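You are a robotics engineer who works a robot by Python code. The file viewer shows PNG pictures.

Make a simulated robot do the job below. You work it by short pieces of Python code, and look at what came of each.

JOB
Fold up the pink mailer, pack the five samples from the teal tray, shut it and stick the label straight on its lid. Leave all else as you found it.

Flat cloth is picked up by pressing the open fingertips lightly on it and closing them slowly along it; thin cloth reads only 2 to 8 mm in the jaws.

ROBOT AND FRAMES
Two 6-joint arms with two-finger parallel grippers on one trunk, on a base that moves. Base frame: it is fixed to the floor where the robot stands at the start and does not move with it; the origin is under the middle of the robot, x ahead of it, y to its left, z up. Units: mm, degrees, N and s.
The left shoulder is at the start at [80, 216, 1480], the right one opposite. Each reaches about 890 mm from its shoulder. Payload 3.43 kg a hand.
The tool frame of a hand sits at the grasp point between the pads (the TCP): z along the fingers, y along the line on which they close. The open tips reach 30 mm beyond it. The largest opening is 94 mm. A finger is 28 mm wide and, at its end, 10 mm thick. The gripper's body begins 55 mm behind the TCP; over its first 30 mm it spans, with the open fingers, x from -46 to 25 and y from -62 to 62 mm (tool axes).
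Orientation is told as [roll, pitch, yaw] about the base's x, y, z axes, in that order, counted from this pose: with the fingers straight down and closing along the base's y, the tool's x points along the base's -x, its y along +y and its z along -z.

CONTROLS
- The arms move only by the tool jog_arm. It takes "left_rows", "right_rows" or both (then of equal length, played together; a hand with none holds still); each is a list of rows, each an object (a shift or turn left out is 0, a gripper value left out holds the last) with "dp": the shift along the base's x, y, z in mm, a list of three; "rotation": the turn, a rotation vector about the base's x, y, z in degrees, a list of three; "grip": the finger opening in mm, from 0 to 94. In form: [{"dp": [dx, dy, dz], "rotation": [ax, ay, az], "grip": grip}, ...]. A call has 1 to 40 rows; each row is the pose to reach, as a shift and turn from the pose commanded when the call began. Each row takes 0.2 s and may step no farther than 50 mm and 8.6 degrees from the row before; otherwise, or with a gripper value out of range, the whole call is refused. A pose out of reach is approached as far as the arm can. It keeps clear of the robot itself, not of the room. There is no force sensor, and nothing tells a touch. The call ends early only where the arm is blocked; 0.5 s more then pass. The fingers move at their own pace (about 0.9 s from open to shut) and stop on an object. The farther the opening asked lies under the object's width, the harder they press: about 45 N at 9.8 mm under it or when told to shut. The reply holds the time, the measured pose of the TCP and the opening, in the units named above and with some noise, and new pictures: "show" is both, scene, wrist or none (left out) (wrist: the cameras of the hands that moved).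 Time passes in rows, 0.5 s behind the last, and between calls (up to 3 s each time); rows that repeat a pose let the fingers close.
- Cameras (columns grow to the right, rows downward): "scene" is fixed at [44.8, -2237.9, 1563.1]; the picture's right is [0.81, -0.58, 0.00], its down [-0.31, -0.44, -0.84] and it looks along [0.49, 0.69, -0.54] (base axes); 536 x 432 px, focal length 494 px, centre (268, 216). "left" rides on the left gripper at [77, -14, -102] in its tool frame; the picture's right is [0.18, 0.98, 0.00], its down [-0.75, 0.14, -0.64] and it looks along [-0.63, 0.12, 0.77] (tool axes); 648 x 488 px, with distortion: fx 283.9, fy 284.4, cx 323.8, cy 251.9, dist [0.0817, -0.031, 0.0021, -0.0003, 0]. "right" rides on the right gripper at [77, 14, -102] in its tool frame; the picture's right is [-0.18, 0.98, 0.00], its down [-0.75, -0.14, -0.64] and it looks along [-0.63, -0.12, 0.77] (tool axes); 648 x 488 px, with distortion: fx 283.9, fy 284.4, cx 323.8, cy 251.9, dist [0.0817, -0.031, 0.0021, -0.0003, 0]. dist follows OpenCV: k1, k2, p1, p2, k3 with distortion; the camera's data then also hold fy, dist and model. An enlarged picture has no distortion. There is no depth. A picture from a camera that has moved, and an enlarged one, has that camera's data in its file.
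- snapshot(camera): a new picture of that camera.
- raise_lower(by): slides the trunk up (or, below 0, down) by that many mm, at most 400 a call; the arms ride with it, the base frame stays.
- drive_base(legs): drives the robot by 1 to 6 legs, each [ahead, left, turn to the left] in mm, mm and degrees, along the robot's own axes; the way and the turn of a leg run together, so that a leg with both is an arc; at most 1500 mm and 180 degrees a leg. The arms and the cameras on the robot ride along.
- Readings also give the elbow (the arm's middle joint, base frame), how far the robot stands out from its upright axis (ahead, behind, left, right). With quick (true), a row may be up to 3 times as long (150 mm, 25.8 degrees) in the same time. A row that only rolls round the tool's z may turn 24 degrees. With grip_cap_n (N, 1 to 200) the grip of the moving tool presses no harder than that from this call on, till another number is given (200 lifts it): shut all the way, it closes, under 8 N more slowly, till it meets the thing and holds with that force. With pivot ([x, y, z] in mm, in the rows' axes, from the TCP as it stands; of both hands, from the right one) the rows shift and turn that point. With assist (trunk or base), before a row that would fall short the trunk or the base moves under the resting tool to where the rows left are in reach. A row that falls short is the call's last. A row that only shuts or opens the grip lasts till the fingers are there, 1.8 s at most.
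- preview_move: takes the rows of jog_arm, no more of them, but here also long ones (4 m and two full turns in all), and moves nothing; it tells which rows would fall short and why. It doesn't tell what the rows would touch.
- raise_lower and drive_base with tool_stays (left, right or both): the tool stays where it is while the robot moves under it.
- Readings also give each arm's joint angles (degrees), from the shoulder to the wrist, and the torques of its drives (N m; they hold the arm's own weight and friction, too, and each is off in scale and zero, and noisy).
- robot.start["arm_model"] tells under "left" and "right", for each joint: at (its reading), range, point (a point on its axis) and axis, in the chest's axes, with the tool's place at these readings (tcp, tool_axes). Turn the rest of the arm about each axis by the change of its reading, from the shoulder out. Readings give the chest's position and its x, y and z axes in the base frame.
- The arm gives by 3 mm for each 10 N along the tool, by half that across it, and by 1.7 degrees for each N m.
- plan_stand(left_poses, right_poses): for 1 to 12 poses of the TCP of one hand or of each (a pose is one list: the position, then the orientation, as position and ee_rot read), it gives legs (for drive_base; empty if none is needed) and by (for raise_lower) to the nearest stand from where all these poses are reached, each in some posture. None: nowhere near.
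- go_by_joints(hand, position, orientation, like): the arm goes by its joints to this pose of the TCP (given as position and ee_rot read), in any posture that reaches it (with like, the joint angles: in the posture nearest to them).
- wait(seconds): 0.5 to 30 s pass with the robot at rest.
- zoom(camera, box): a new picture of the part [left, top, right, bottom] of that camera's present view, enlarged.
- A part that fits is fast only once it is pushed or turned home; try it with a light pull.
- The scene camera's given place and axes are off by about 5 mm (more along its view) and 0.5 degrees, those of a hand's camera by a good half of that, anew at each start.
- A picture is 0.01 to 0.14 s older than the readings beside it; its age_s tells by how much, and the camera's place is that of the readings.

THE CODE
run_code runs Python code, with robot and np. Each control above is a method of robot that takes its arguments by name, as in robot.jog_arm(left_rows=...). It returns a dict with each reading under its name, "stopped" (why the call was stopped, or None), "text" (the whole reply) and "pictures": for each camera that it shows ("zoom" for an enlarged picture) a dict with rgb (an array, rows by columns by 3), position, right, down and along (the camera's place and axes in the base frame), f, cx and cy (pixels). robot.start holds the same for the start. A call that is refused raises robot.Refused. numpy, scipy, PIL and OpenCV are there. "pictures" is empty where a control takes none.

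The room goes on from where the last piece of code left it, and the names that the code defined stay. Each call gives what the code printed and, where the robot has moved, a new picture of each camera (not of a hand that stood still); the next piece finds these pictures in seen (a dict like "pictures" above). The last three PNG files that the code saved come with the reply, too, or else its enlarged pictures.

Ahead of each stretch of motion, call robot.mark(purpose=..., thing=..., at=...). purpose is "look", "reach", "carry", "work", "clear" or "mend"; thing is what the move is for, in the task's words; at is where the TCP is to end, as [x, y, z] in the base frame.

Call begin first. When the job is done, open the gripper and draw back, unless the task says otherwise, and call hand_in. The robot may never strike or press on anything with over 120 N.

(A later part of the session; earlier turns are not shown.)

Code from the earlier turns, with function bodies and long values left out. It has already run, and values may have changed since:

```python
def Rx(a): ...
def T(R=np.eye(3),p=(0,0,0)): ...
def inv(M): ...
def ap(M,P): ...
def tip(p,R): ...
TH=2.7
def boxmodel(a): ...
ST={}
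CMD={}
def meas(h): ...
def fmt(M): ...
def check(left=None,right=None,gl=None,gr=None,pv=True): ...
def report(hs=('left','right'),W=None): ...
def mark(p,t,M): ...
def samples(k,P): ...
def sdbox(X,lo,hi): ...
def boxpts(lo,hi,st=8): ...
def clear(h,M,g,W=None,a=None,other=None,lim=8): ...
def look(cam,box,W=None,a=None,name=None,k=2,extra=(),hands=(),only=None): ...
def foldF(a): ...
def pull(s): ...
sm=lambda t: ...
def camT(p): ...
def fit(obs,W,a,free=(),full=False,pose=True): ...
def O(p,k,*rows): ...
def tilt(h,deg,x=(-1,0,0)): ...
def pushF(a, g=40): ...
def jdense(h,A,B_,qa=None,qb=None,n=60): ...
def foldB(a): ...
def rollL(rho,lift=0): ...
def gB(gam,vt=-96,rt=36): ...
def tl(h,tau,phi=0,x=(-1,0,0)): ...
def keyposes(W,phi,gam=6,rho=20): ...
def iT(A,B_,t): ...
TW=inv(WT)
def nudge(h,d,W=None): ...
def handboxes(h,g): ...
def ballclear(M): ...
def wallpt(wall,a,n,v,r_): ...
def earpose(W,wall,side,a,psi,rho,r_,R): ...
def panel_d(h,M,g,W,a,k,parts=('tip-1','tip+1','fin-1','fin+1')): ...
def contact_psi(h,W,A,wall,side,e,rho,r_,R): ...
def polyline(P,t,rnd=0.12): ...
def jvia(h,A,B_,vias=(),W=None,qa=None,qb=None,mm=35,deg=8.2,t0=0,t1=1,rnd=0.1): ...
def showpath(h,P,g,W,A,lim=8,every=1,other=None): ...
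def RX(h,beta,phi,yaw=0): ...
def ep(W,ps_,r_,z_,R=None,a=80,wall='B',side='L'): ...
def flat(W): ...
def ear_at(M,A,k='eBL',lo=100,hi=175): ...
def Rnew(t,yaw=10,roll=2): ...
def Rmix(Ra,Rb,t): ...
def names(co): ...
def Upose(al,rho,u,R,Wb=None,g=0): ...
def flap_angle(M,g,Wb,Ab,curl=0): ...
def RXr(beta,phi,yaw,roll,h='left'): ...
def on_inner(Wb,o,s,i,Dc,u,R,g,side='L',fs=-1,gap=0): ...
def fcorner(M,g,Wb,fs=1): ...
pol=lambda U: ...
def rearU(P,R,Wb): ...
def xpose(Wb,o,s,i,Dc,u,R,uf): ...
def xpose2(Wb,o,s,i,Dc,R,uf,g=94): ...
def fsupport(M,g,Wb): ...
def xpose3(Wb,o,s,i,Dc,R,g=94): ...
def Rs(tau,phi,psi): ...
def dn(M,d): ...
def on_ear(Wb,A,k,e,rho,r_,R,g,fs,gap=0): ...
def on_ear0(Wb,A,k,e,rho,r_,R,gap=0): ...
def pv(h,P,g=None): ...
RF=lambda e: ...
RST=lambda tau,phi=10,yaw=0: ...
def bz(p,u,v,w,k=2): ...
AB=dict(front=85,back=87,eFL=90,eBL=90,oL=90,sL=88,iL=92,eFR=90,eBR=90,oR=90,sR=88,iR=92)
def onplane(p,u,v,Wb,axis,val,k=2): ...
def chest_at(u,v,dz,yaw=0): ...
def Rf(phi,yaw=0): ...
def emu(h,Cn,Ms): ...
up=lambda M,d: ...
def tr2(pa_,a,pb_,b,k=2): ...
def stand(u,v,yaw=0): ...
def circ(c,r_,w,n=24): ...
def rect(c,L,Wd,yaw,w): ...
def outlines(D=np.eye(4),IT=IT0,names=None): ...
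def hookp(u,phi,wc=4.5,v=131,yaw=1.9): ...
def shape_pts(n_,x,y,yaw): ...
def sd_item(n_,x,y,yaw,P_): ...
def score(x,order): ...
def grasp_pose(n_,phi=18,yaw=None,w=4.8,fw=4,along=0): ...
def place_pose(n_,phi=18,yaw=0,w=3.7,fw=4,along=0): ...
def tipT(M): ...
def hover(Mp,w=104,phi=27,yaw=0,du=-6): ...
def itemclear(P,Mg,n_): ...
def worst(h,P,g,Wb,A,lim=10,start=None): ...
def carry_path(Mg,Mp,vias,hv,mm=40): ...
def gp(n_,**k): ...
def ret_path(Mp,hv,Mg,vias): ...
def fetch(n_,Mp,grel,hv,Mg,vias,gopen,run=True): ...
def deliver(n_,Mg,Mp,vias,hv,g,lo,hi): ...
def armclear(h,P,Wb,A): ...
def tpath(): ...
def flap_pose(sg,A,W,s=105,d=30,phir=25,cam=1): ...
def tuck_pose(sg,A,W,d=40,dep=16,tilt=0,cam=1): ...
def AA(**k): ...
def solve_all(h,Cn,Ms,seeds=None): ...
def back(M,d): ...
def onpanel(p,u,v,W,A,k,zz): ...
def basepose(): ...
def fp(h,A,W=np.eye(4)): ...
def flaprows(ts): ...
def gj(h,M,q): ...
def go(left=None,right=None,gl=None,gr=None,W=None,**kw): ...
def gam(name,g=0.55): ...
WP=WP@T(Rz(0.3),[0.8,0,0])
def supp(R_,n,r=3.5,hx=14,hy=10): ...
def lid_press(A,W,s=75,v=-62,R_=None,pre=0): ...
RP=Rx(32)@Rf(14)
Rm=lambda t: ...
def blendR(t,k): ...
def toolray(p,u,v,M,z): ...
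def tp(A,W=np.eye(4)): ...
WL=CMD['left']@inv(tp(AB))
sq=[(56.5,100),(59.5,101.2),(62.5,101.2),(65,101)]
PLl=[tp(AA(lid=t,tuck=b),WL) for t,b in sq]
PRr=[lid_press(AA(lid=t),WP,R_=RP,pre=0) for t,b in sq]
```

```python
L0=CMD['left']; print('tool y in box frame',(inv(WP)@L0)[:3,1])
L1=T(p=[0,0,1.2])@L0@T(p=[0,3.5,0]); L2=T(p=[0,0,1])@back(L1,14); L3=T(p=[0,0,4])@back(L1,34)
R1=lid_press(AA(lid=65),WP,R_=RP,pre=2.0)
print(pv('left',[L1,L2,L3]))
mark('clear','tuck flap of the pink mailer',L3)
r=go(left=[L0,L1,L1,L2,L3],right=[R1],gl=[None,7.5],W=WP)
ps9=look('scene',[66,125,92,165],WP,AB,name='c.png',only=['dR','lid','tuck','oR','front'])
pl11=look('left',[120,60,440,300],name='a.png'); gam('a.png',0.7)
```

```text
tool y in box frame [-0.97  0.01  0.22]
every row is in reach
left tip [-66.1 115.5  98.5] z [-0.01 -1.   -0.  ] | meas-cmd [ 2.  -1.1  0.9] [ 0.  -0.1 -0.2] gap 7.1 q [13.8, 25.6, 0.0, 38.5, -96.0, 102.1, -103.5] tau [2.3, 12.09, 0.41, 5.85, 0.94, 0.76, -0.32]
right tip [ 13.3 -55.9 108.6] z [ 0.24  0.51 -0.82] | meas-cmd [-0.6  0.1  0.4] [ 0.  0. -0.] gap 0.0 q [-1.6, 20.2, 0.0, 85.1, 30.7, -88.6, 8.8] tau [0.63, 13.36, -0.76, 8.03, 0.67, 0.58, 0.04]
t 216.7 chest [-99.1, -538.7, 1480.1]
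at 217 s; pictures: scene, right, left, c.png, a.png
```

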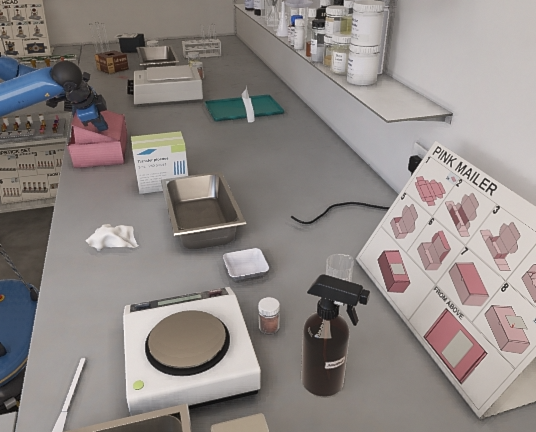

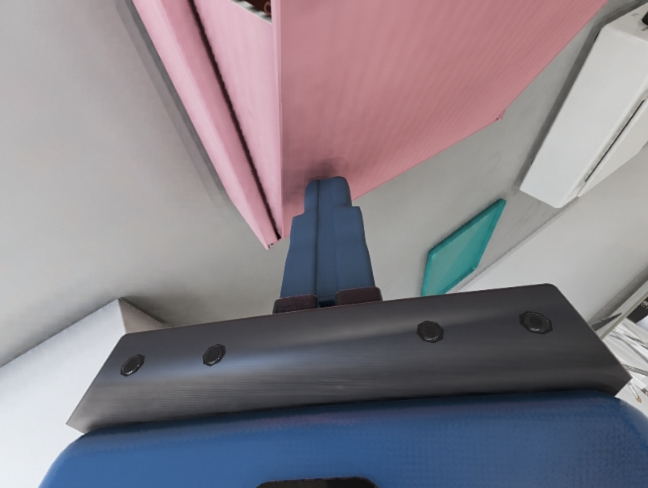

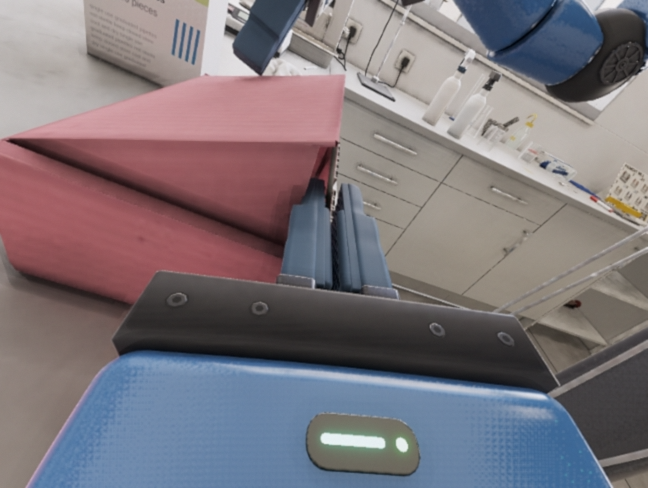

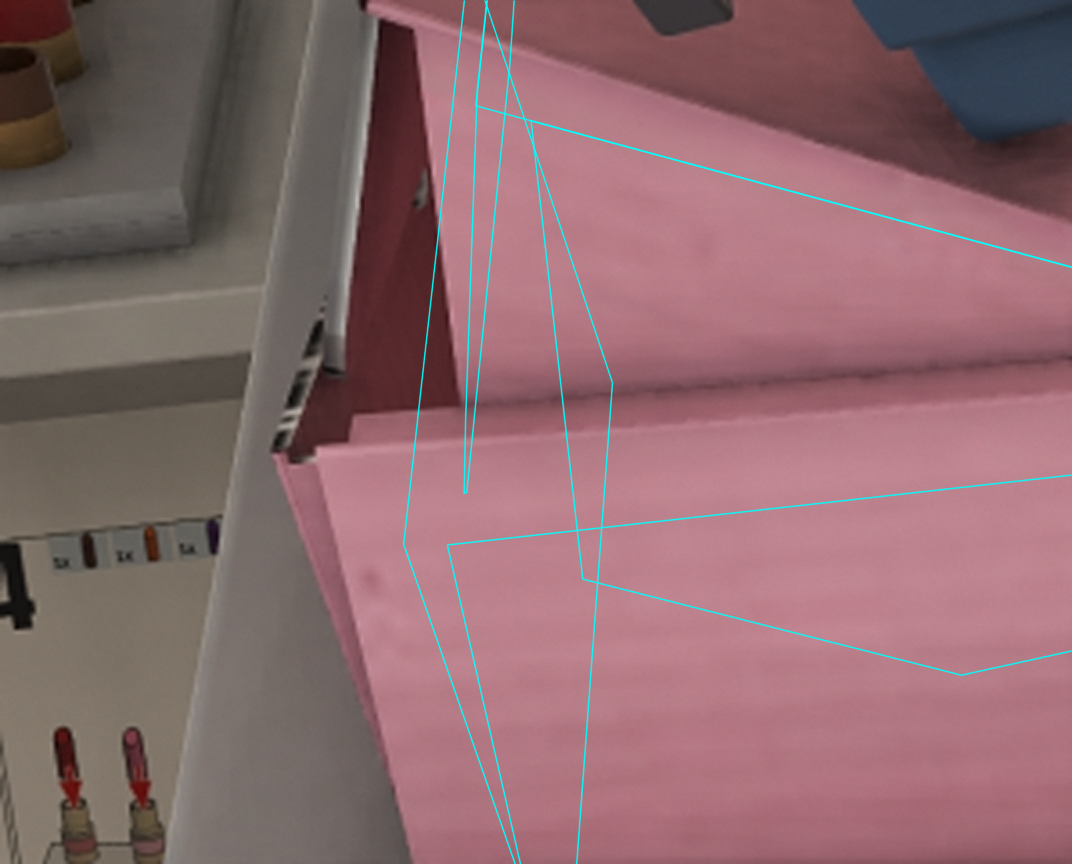

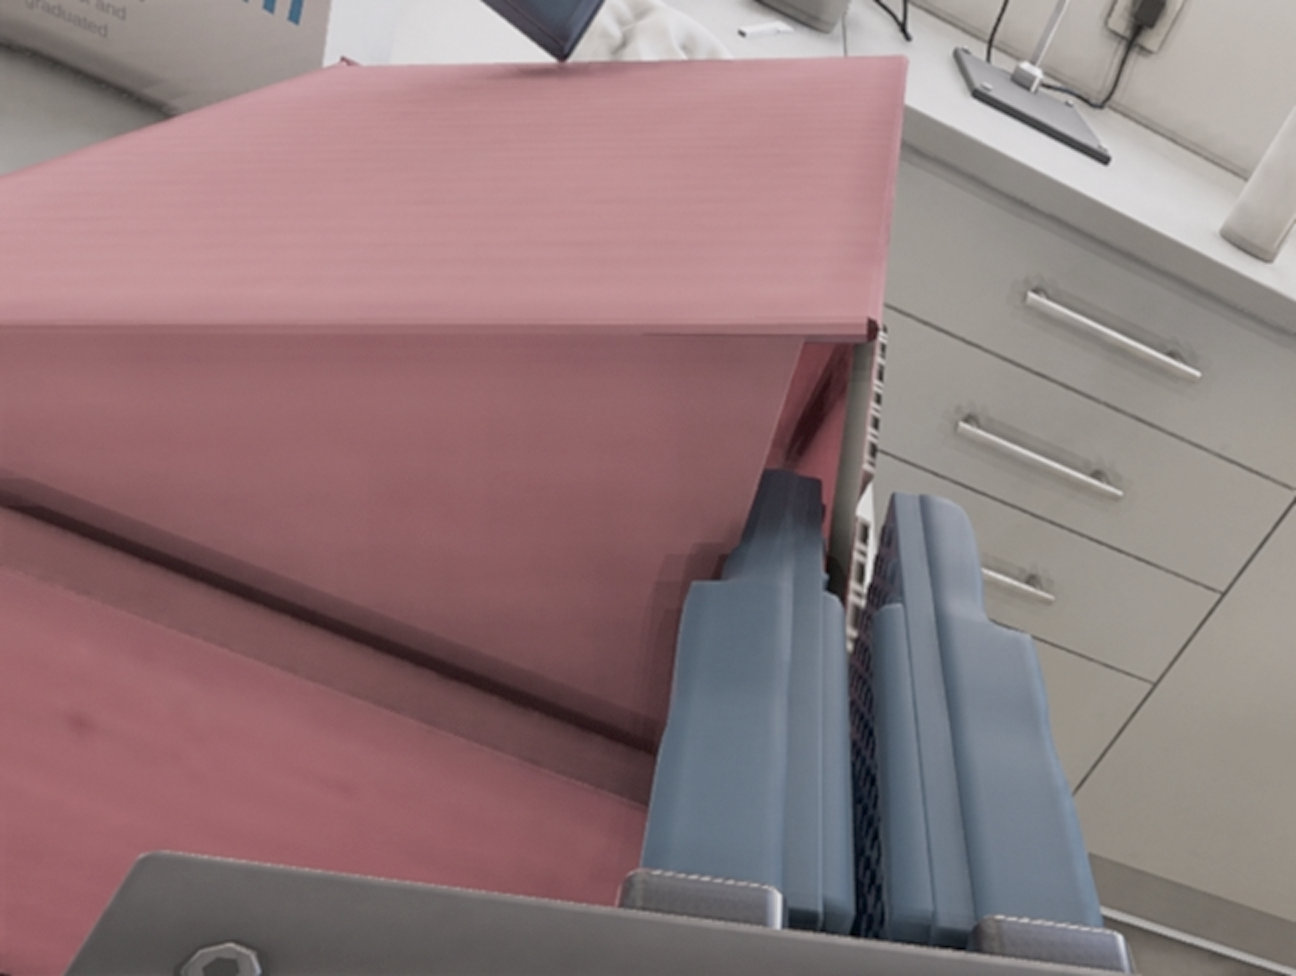

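```python
pl12=look('left',[220,100,440,300],name='a.png'); gam('a.png',0.7)
pl13=look('left',[290,140,370,230],name='b.png'); gam('b.png',0.6)
ps10=look('scene',[55,100,135,175],name='c.png')
```

```text
at 217 s; pictures: a.png, b.png, c.png
```

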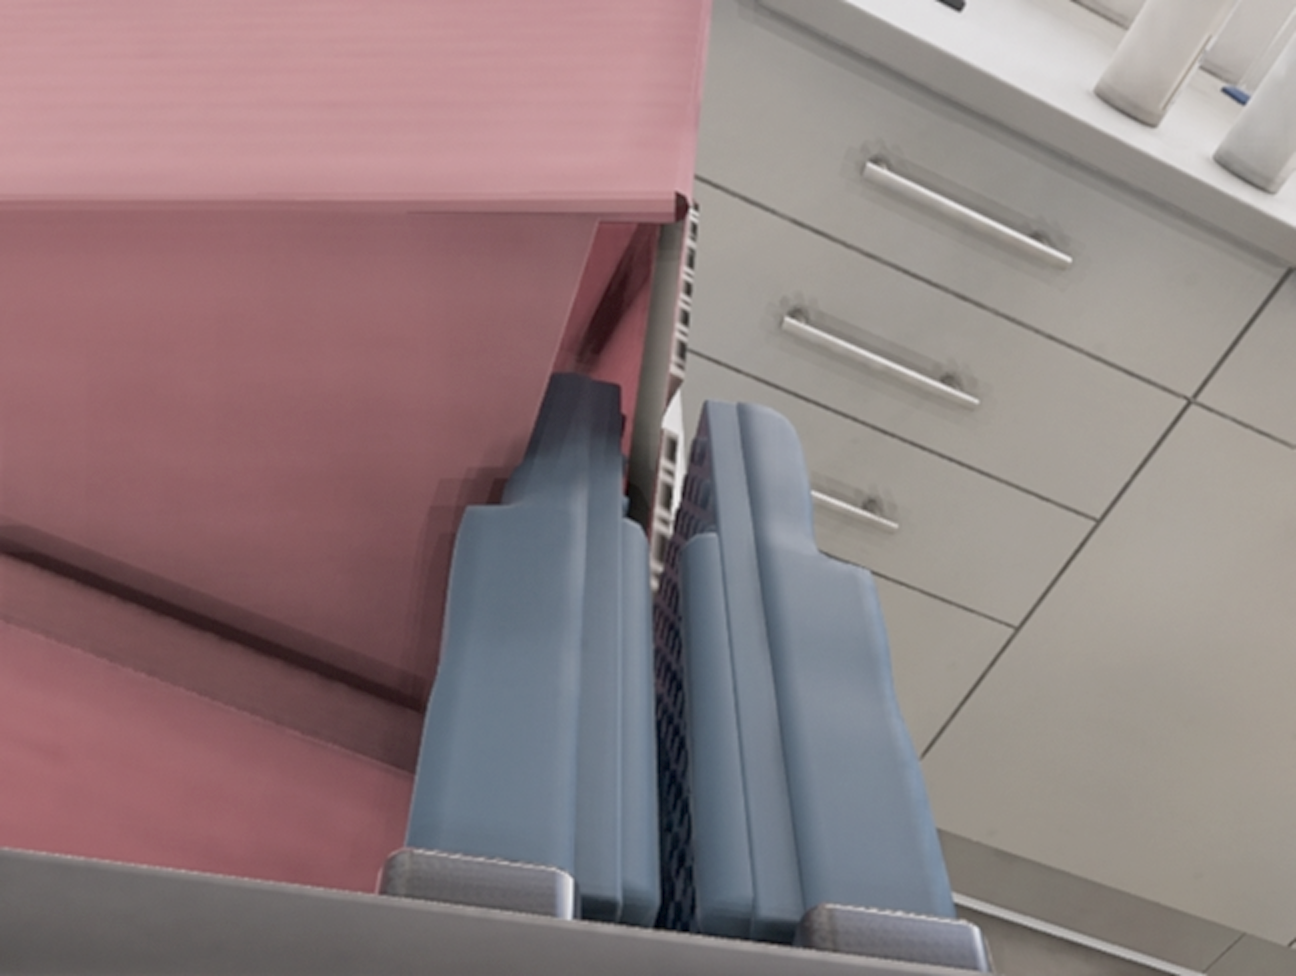

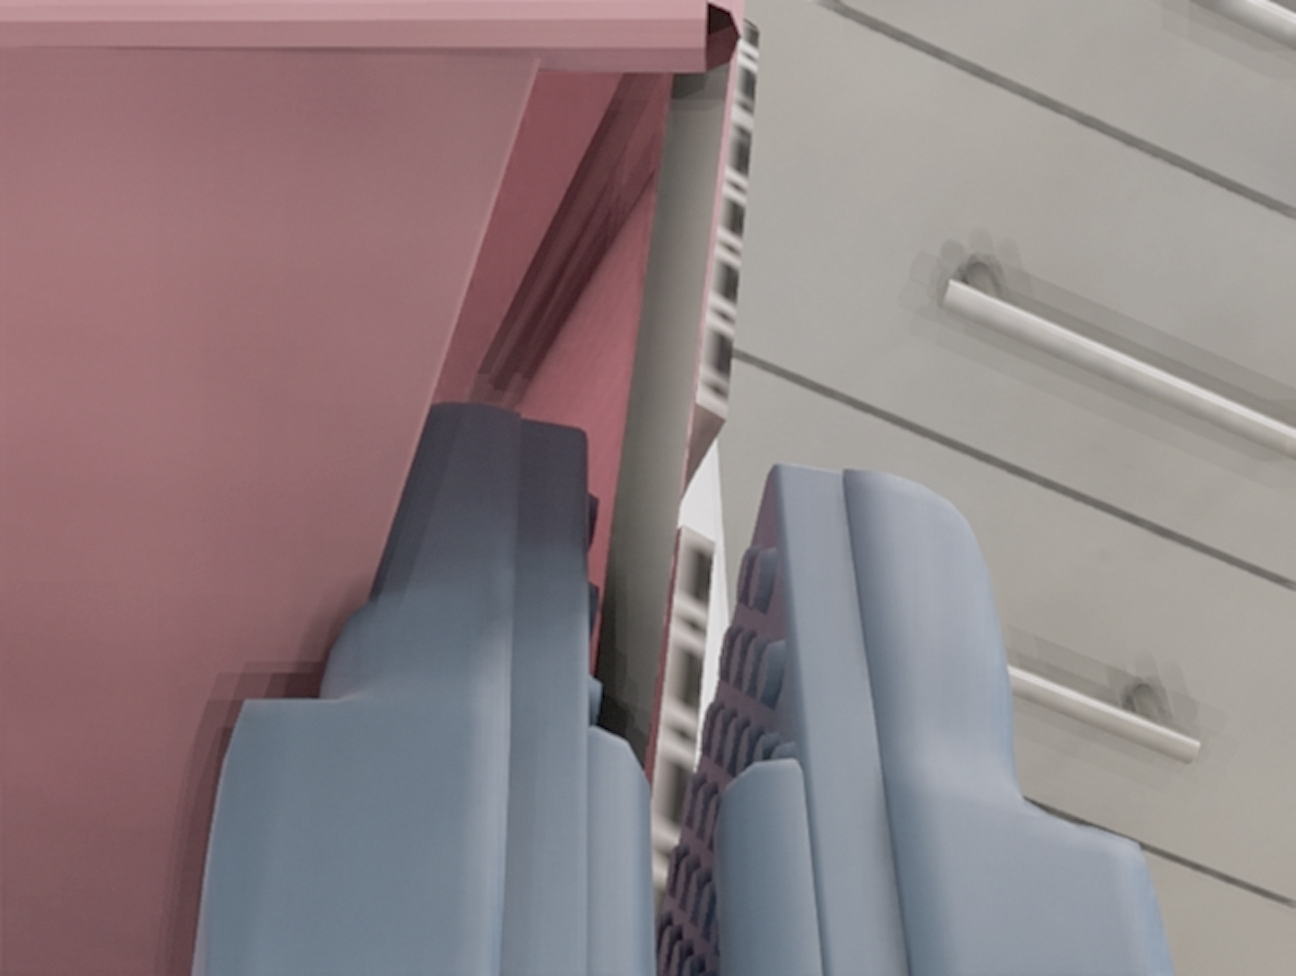

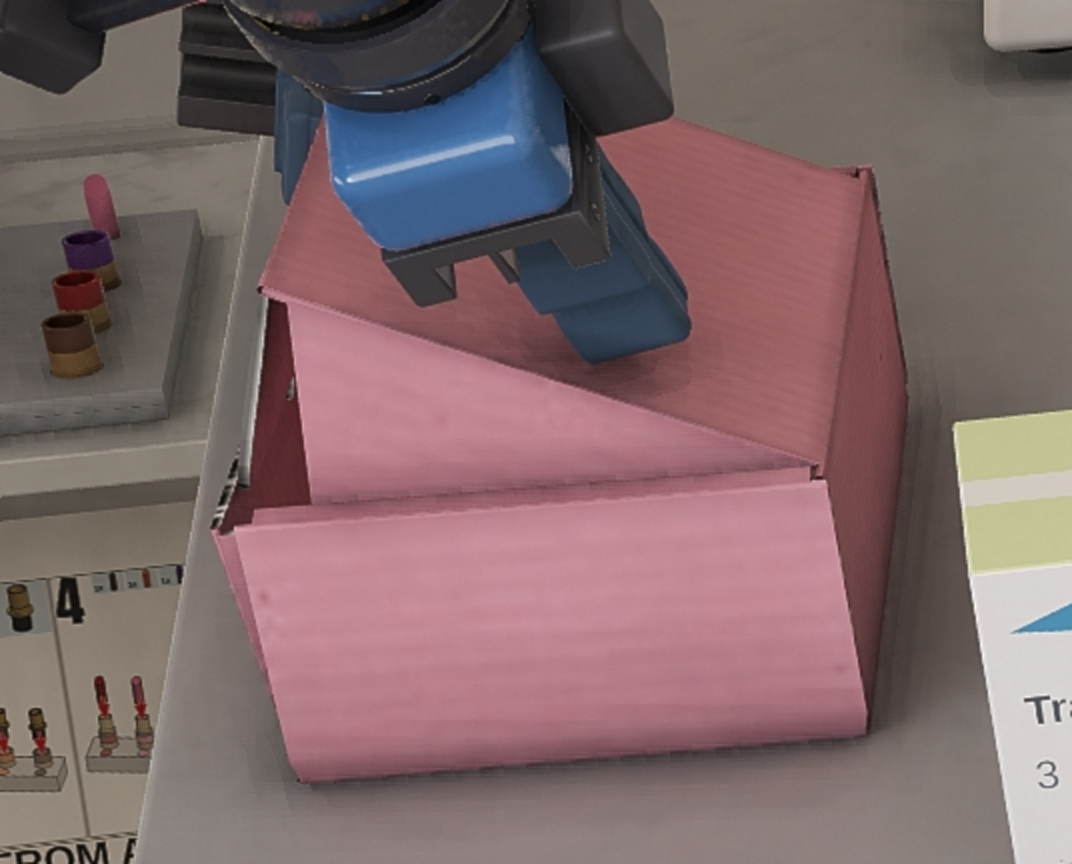

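```python
oS=O(ps10,2,(300,780,'oR',(-72.7,-113,0)),(869,733,'oR',(72.7,-113,0)),(236,527,'oR',(-72.7,-184,0)),(827,481,'oR',(72.7,-184,0)),(214,529,'front',(-142.5,-110.3,1.35)),(262,290,'lid',(283,-103.5,1.35)),(243,487,'tuck',(348.5,-80,1.35)),(871,170,'back',(142.5,110.3,1.35)),(818,474,'back',(142.5,-110.3,1.35)),(908,392,'back',(71.5,110.3,0)),(288,303,'dR',(275.3,-103.5,0)))
oL=O(pl12,2,(682,208,'lid',(283,103.5,1.35)),(598,222,'dL',(275.3,105,0)))
pr10=look('right',[100,0,560,300],name='b.png')
pl14=look('left',[0,40,400,330],name='a.png'); gam('a.png',0.7)
W8,A8=fit(oS+oL,T(p=WP[:3,:3]@[-8,30,0])@WP,AB,['lid','back','front','tuck'],full=True); print(ap(TW,W8[:3,3]))
ps11=look('scene',[55,100,135,175],W8,A8,name='c.png',only=['dR','lid','tuck','oR','front','back'])
```

```text
shift [ 1.39 -2.15 -5.24  0.59 -0.35  2.98] {'lid': np.float64(65.1), 'back': np.float64(90.1), 'front': np.float64(83.8), 'tuck': np.float64(96.5)} res mm [0.6 1.2 0.9 0.7 0.6 0.7 0.1 1.7 0.8 1.  0.8 0.5 1. ]
[ 120.76 -117.16    2.98]
at 217 s; pictures: b.png, a.png, c.png
```

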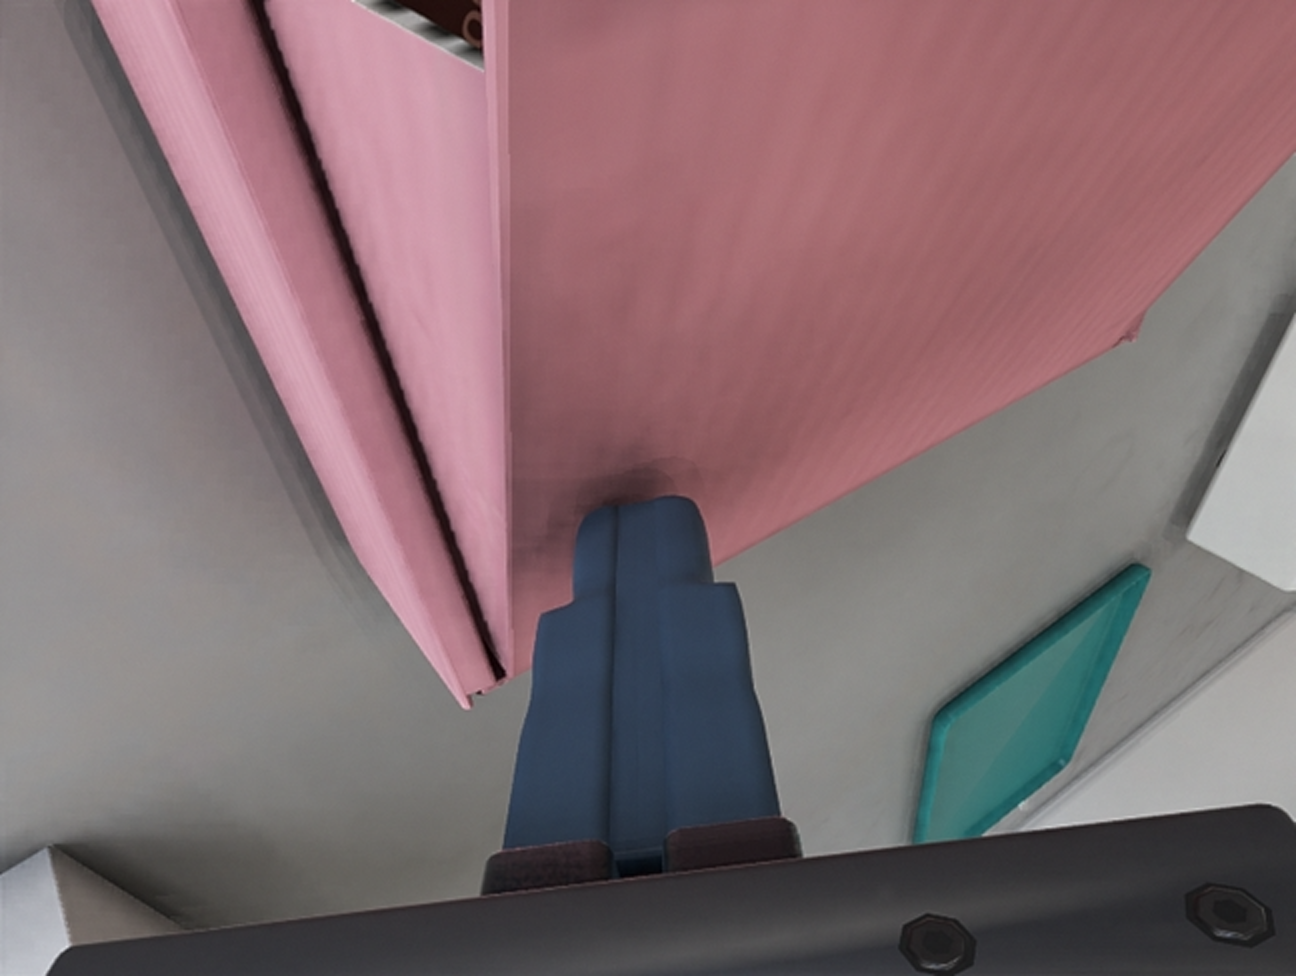

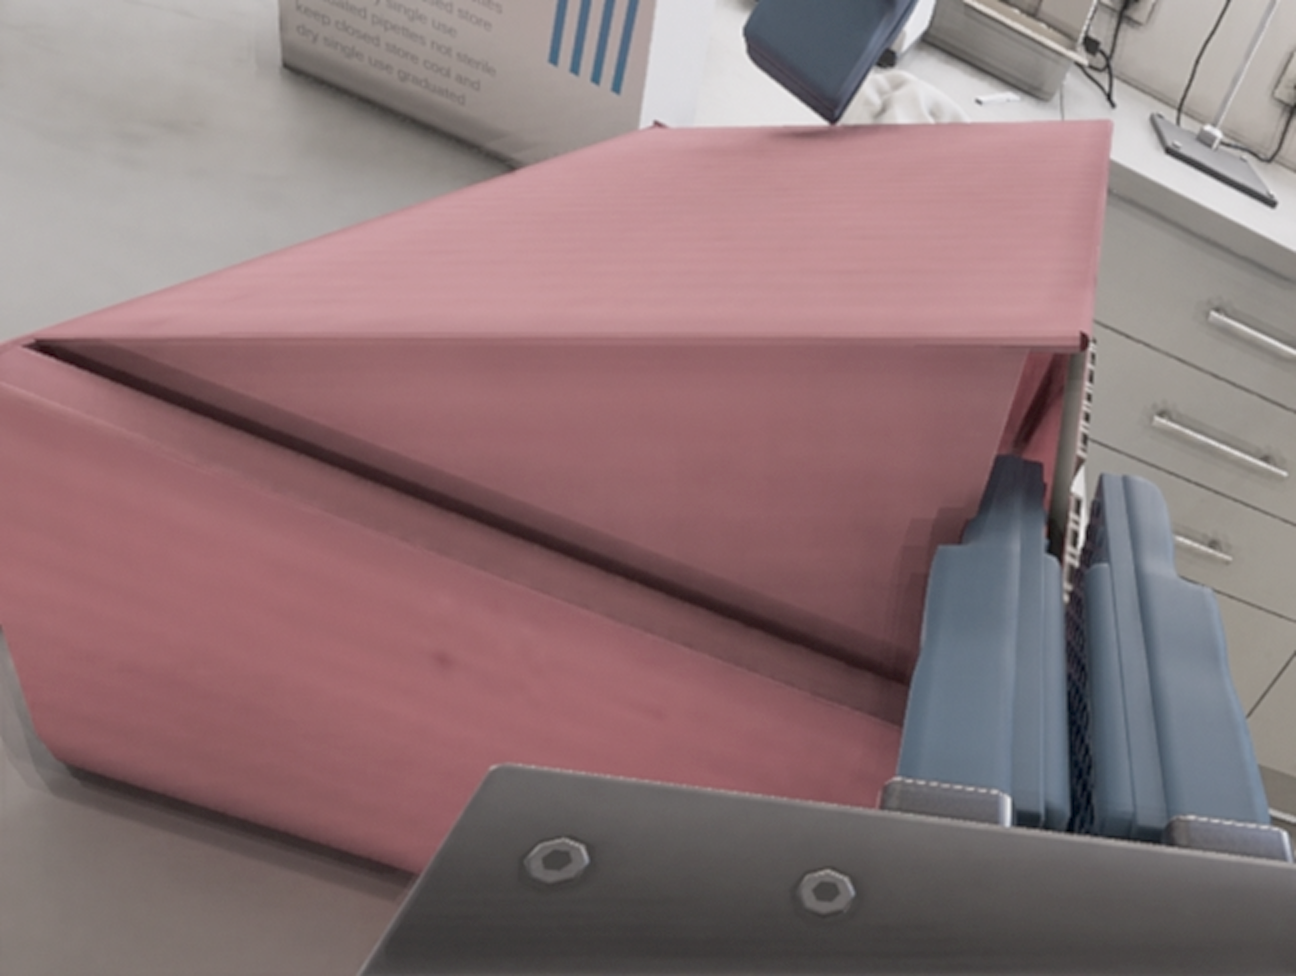

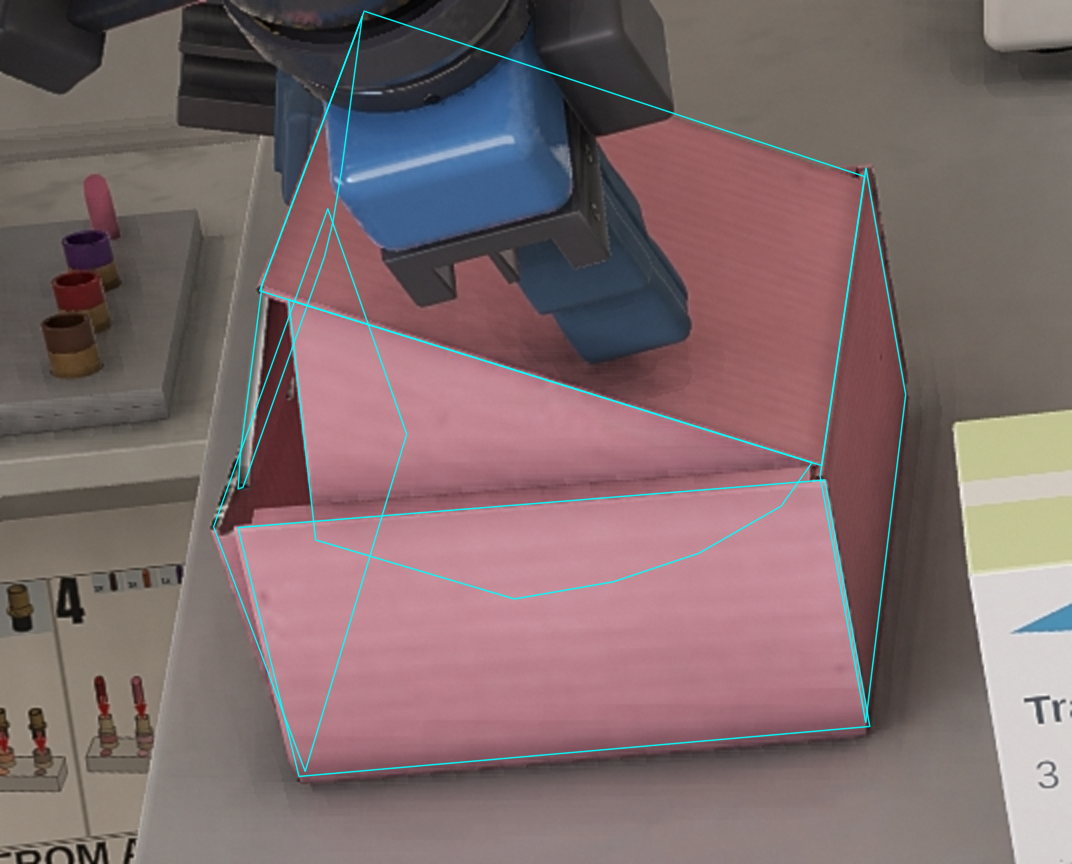

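```python
Mt=meas('left')
def ang(a,b): return round(np.degrees(np.arctan2(b[1]-a[1],a[0]-b[0])),1)
for nm,cr,t1,t2,f1,f2 in (('before',(730,211),(711,232),(668,500),(648,230),(562,475)),('now',(682,208),(671,228),(643,480),(598,222),(525,460))):
    c=toolray(pl12,*cr,Mt,10); a,b=[toolray(pl12,*x,Mt,14.5) for x in (t1,t2)]; f,g=[toolray(pl12,*x,Mt,9.5) for x in (f1,f2)]
    at=lambda P,Q,x: P[1]+(Q[1]-P[1])*(x-P[0])/(Q[0]-P[0])
    print(nm,'crease',c,'tuck',a,b,ang(a,b),'flap',f,g,ang(f,g),'y at x=14: tuck',round(at(a,b,14),1),'flap',round(at(f,g,14),1))
for nm,uv,z in (('pad',(622,470),14),('finger outer',(505,500),8),('step',(467,507),8)): print(nm,toolray(pl12,*uv,Mt,z))
print(ST['left_joint torques'])
```

```text
before crease [38.51  0.33 10.  ] tuck [35.   -0.21 14.5 ] [ 8.94  1.55 14.5 ] 3.9 flap [35.95 -5.92  9.5 ] [12.53 -9.23  9.5 ] -8.0 y at x=14: tuck 1.2 flap -9.0
now crease [38.03 -3.53 10.  ] tuck [34.71 -3.62 14.5 ] [10.64 -1.25 14.5 ] 5.6 flap [ 35.84 -10.02   9.5 ] [ 13.42 -12.77   9.5 ] -7.0 y at x=14: tuck -1.6 flap -12.7
pad [11.59 -3.47 14.  ]
finger outer [  9.86 -14.03   8.  ]
step [  8.49 -17.36   8.  ]
[2.3, 12.09, 0.41, 5.85, 0.94, 0.76, -0.32]
at 217 s; pictures: none, as the robot has not moved
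```

```python
pr11=look('right',[60,0,380,290],W8,A8,name='b.png',only=['dR','lid','oR','sR'],hands=('right',))
print(ap(inv(W8)@meas('right'),[0,0,30]), ap(inv(W8)@meas('left'),[0,0,30]))
```

```text
[ 28.13 -80.51 106.31] [-66.7   82.8   95.07]
at 217 s; pictures: b.png
```

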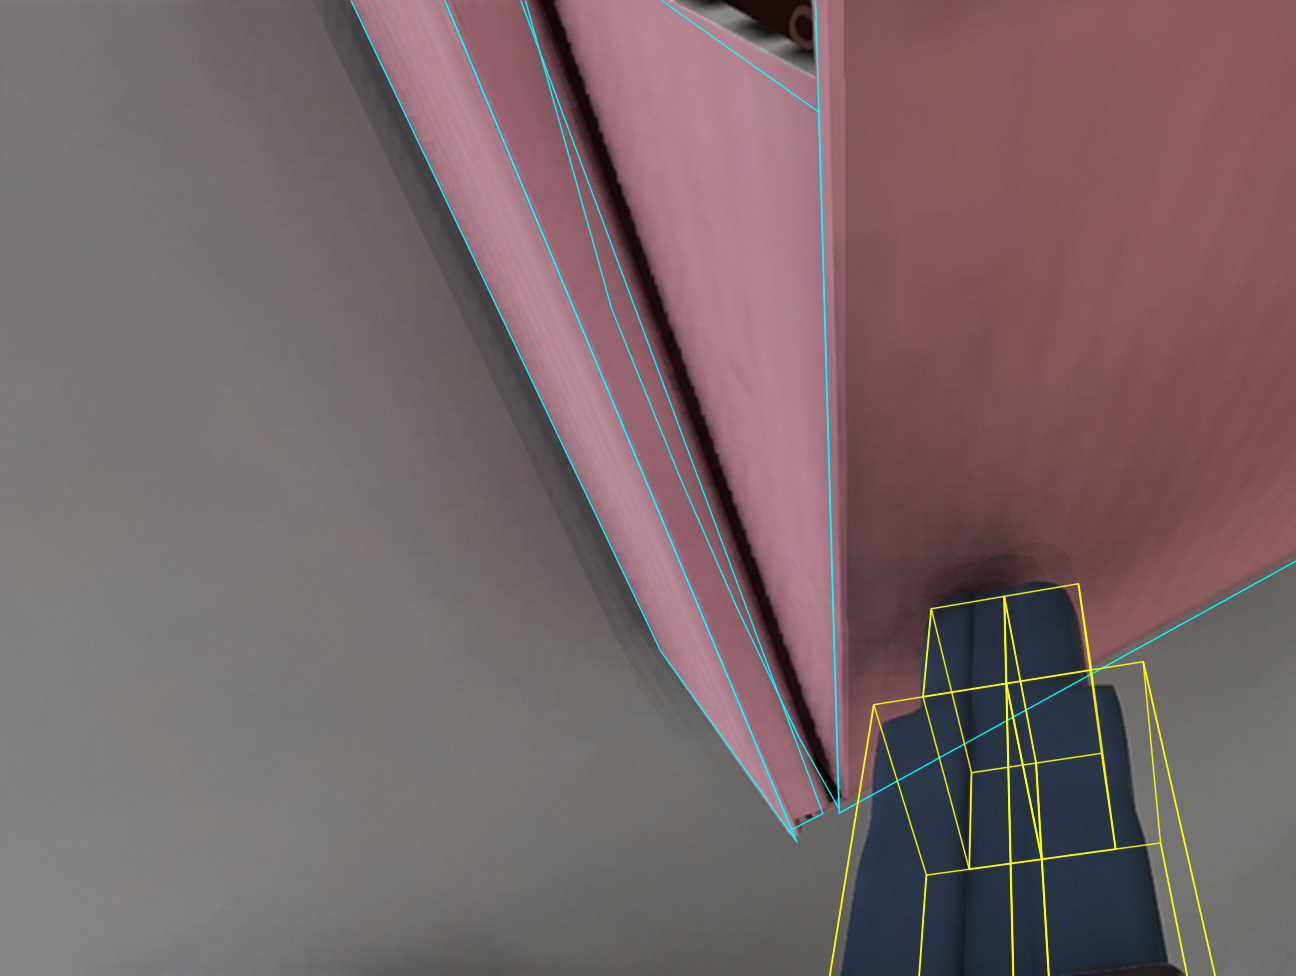

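```python
WR8=W8.copy(); A8={k:float(v) for k,v in A8.items()}
Rb=Rx(32)@Rf(14); print(Rb)
def corner(R_,g,sy,outer=True): return R_@[14,sy*(g/2+(10 if outer else 0)),0]
# lowest corners: outer finger's outer corner, inner finger's inner corner
sy=-1 if (Rb@[0,-1,0])[2]<0 else 1
Lm=boxmodel(A8)['lid'][0]
for g in (70,76,82,88):
    c=np.array([-25,-111.5,73.7])-corner(Rb,g,sy); X=c+corner(Rb,g,-sy,False)
    print(g,c,X,'gap to lid',round(-ap(inv(Lm),X)[2],1))
```

```text
[[-0.97  0.    0.24]
 [ 0.13  0.85  0.51]
 [-0.21  0.53 -0.82]]
70 [-11.42 -75.13 100.42] [-25.   -43.66 116.09] gap to lid -2.1
76 [-11.42 -72.59 102.01] [-25.   -38.57 119.27] gap to lid 0.8
82 [-11.42 -70.04 103.6 ] [-25.   -33.48 122.45] gap to lid 3.7
88 [-11.42 -67.5  105.19] [-25.   -28.39 125.63] gap to lid 6.5
at 217 s; pictures: none, as the robot has not moved
```

```python
gR=88; c=np.array([-25,-111.5,73.7])-corner(Rb,gR,sy)
RA=WR8@tip(c,Rb)
def Rp(x,t=1): return tip(ap(WR8,x),iT(CMD['right'],RA,t)[:3,:3])
PR=[Rp([26,-85,115],0.3),Rp([20,-90,120],0.6),Rp([10,-88,122],0.9),Rp([0,-80,122]),Rp([-9,-74,119]),Rp(c+[0,-3,6]),Rp(c+[0,-0.5,0])]
for gs in ([0,10,30,52,73,88,88],[10,30,52,73,88,88,88],[0,0,10,30,52,73,88]):
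    print(gs); 
    for M,g in zip(PR,gs): print('  ',{k:v for k,v in clear('right',M,g,WR8,A8,lim=4,other=(meas('left'),7)).items() if 'eF' not in k and 'eB' not in k})
print(pv('right',PR))
```

```text
[0, 10, 30, 52, 73, 88, 88]
   {}
   {}
   {'tip-1/lid': 0.2, 'tip-1/dR': 0.0}
   {'tip-1/lid': -2.8, 'tip-1/dR': -3.1}
   {'tip-1/lid': 2.0, 'tip-1/dR': 0.0}
   {'tip-1/dR': 1.7}
   {'tip-1/dR': -0.6, 'tip-1/oR': 0.4, 'tip-1/sR': 0.2, 'tip-1/iR': 2.6}
[10, 30, 52, 73, 88, 88, 88]
   {'tip-1/lid': 3.7}
   {'tip-1/lid': 3.4, 'tip-1/dR': 3.4}
   {'tip-1/lid': 3.7, 'tip-1/dR': 3.7}
   {}
   {}
   {'tip-1/dR': 1.7}
   {'tip-1/dR': -0.6, 'tip-1/oR': 0.4, 'tip-1/sR': 0.2, 'tip-1/iR': 2.6}
[0, 0, 10, 30, 52, 73, 88]
   {}
   {}
   {'tip-1/lid': 2.6}
   {'tip-1/lid': -3.6, 'tip-1/dR': -1.2}
   {'tip-1/lid': -6.3, 'fin-1/lid': 1.5, 'tip-1/dR': -6.2, 'fin-1/dR': 1.5}
   {'tip-1/lid': 3.9, 'tip-1/dR': -3.5}
   {'tip-1/dR': -0.6, 'tip-1/oR': 0.4, 'tip-1/sR': 0.2, 'tip-1/iR': 2.6}
every row is in reach
at 217 s; pictures: scene
```

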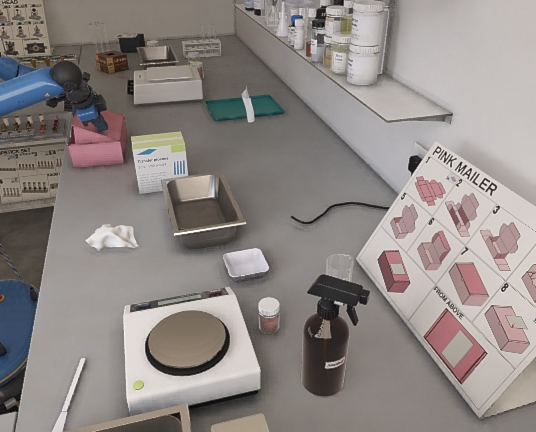

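```python
PR=[Rp([26,-88,120],0.5),Rp([22,-88,124],0.8),Rp([16,-86,124]),Rp([8,-83,123]),Rp([0,-80,121]),Rp([-8,-75,117]),Rp(c+[0,-3,6]),Rp(c+[0,-0.5,0]),Rp(c+[0,-0.5,-3])]
for gs in ([0,0,10,30,52,73,88,88],[0,0,0,10,30,52,73,88]):
    print([min([99]+[v for k,v in clear('right',M,g,WR8,A8,lim=10).items() if 'lid' in k]) for M,g in zip(PR,gs)])
PR=PR[:2]+[PR[1]]+PR[2:]
Ld=dn(CMD['left'],4)
mark('mend','pink mailer',PR[-1])
r=go(left=[Ld],right=PR,gr=[30,60,88],W=WR8)
pr12=look('right',[60,60,460,330],WR8,A8,name='b.png',only=['dR','lid','oR','sR'])
pl15=look('left',[130,10,380,200],name='a.png'); gam('a.png',0.7)
ps12=look('scene',[55,100,135,175],W8,A8,name='c.png',only=['lid','oR','front','back'])
```

```text
[99, 99, 6.9, -0.9, -2.3, 3.4, 99, 6.6]
[99, 99, 9.2, 2.8, -4.4, -5.0, 3.9, 6.6]
left tip [-69.6  83.4  90.2] z [ 0.08 -1.    0.01] | meas-cmd [-0.7 -0.2 -0. ] [-0.   0.1 -0.2] gap 7.1 q [14.0, 26.5, 0.0, 35.9, -96.4, 102.0, -105.2] tau [1.83, 11.78, -0.45, 5.67, 0.7, 0.71, -0.25]
right tip [-12.  -68.2 104.2] z [ 0.24  0.52 -0.82] | meas-cmd [-0.6 -0.3  1.9] [ 0.3 -0.1  0.3] gap 87.5 q [-4.2, 12.3, 0.0, 95.7, 28.9, -86.8, 16.4] tau [0.53, 9.54, -0.88, 6.89, 0.46, 0.46, 0.11]
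t 219.7 chest [-99.8, -538.3, 1480.2]
at 220 s; pictures: scene, right, left, b.png, a.png, c.png
```

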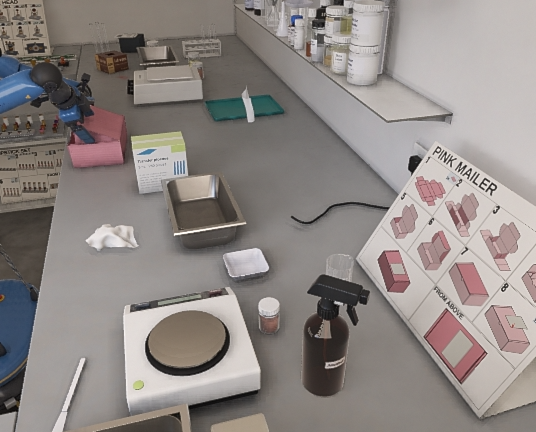

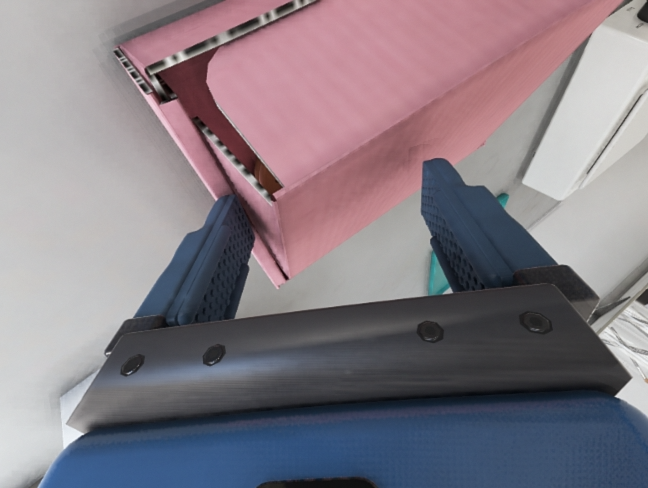

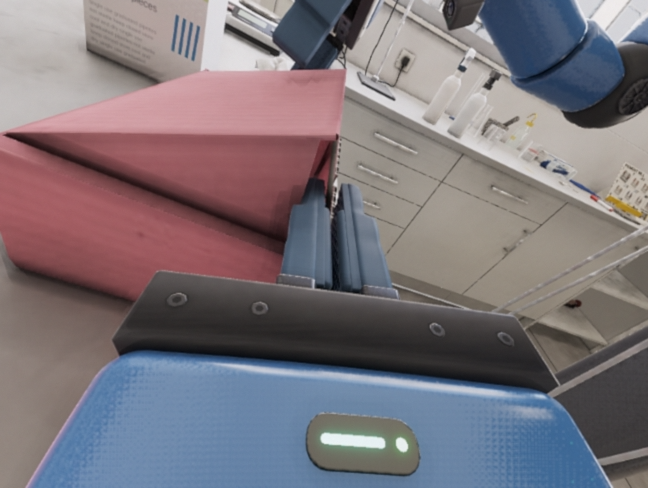

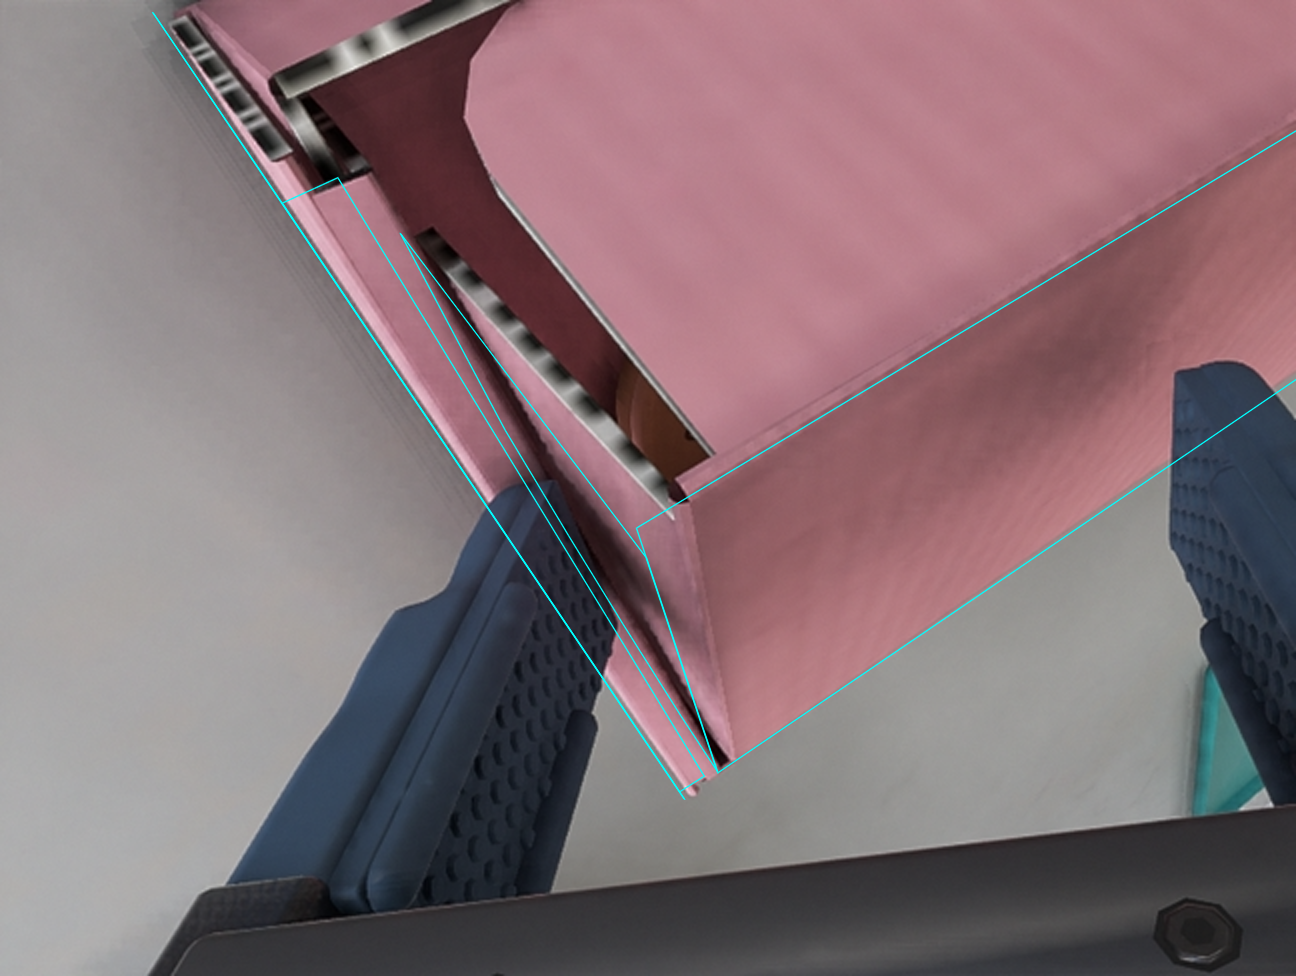

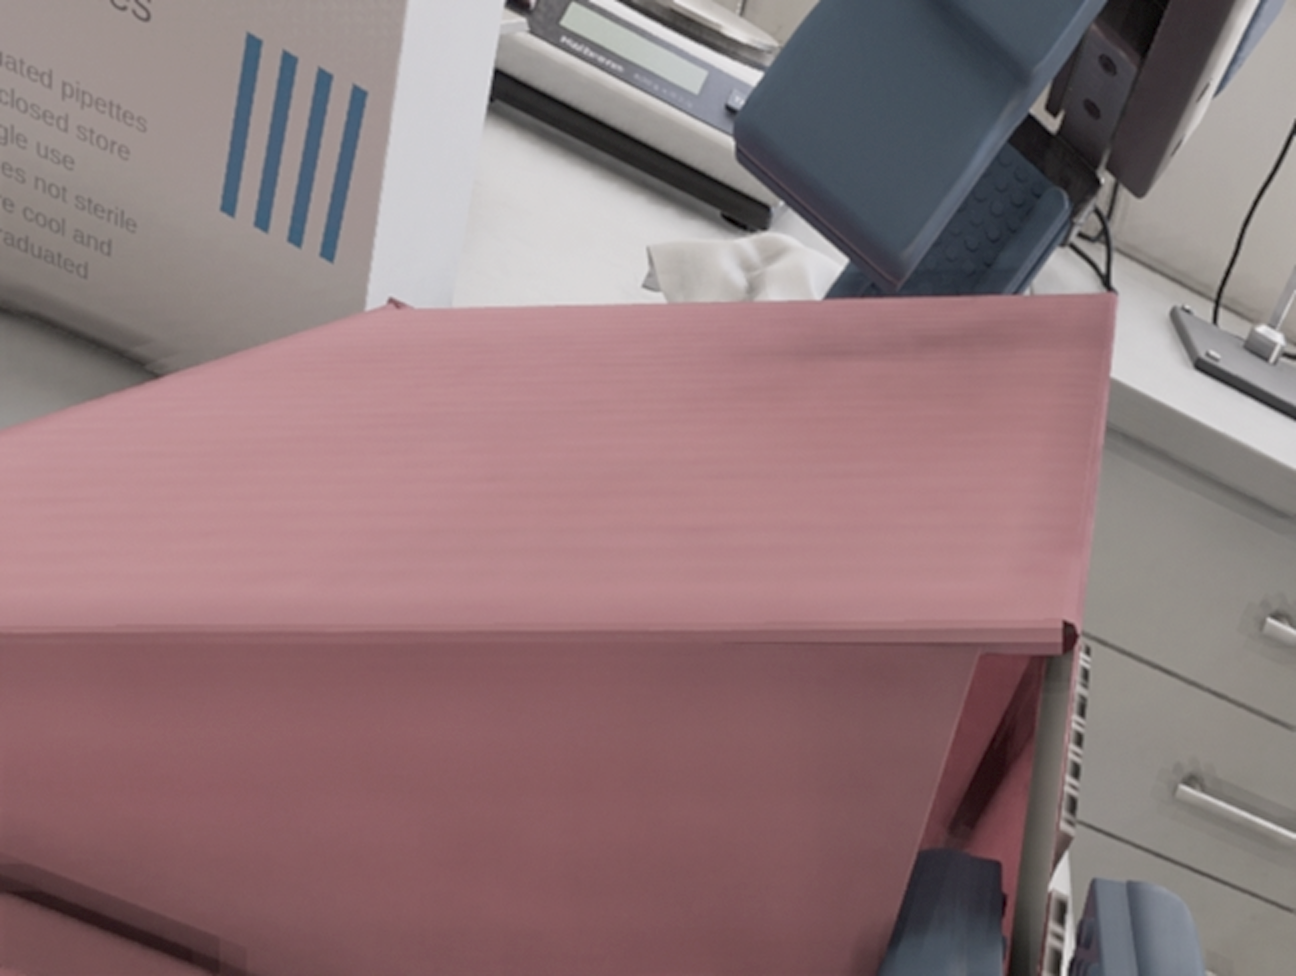

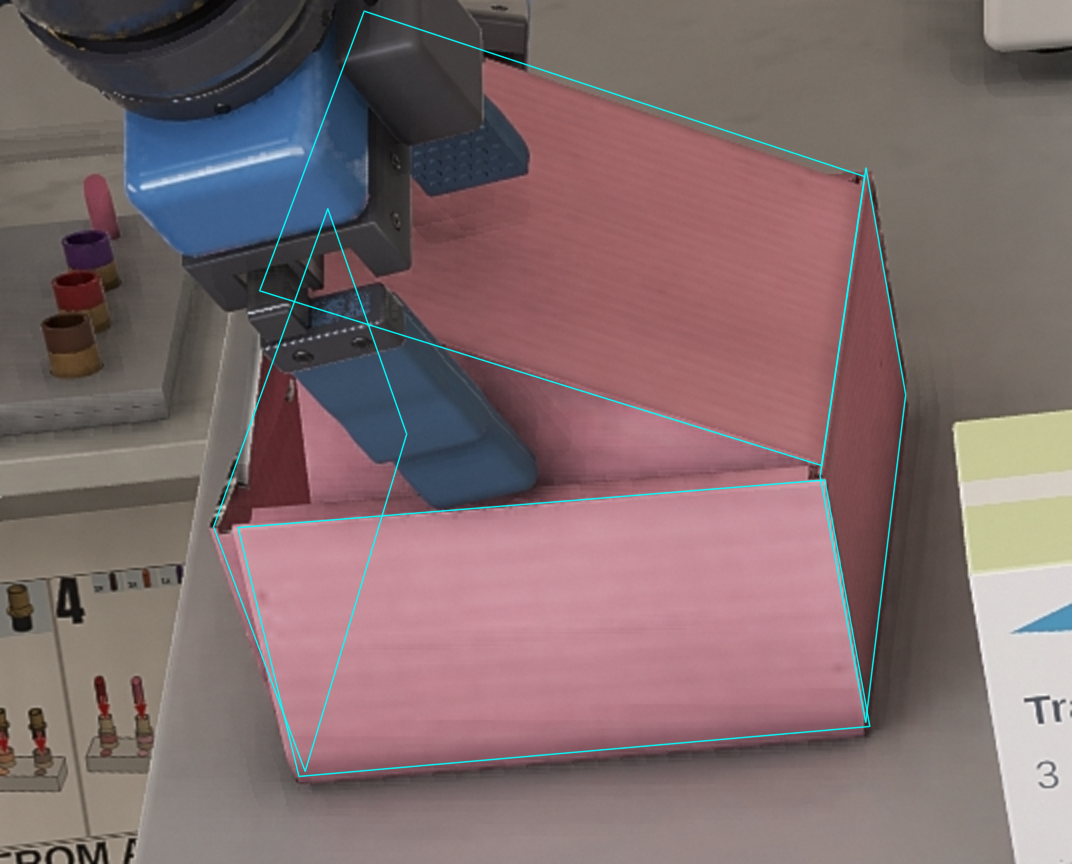

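```python
gR=77; c=np.array([-25,-112,73.7])-corner(Rb,gR,sy)
RA=WR8@tip(c+[0,0,-9],Rb)
L0=CMD['left']; Lr=[L0,L0,back(L0,6),back(L0,15),up(back(L0,27),1.5)]
mark('mend','pink mailer',Lr[-1])
r=go(left=Lr,right=[WR8@tip(c+[0,0,-5],Rb),RA],gr=[gR],W=WR8)
pl15=look('left',[130,10,420,260],name='a.png'); gam('a.png',0.7)
ps12=look('scene',[55,100,135,175],W8,A8,name='c.png',only=['lid','oR','front','back'])
```

```text
left tip [-70.9 109.   91.3] z [ 0.08 -1.    0.01] | meas-cmd [ 0.3 -1.5 -0.2] [-0.1  0.1 -0.2] gap 7.1 q [17.0, 29.2, 0.0, 31.3, -98.4, 104.4, -107.5] tau [2.19, 11.93, 0.44, 4.91, 0.57, 0.76, -0.29]
right tip [-12.5 -74.4  99.4] z [ 0.25  0.52 -0.82] | meas-cmd [-1.2 -1.8  6.1] [ 0.  -0.3  0.1] gap 76.3 q [-3.6, 11.9, 0.0, 95.3, 28.9, -86.2, 15.6] tau [0.06, 5.48, -0.98, 3.51, -0.08, -0.08, -0.02]
t 221.7 chest [-100.5, -538.1, 1480.6]
at 222 s; pictures: scene, right, left, a.png, c.png
```

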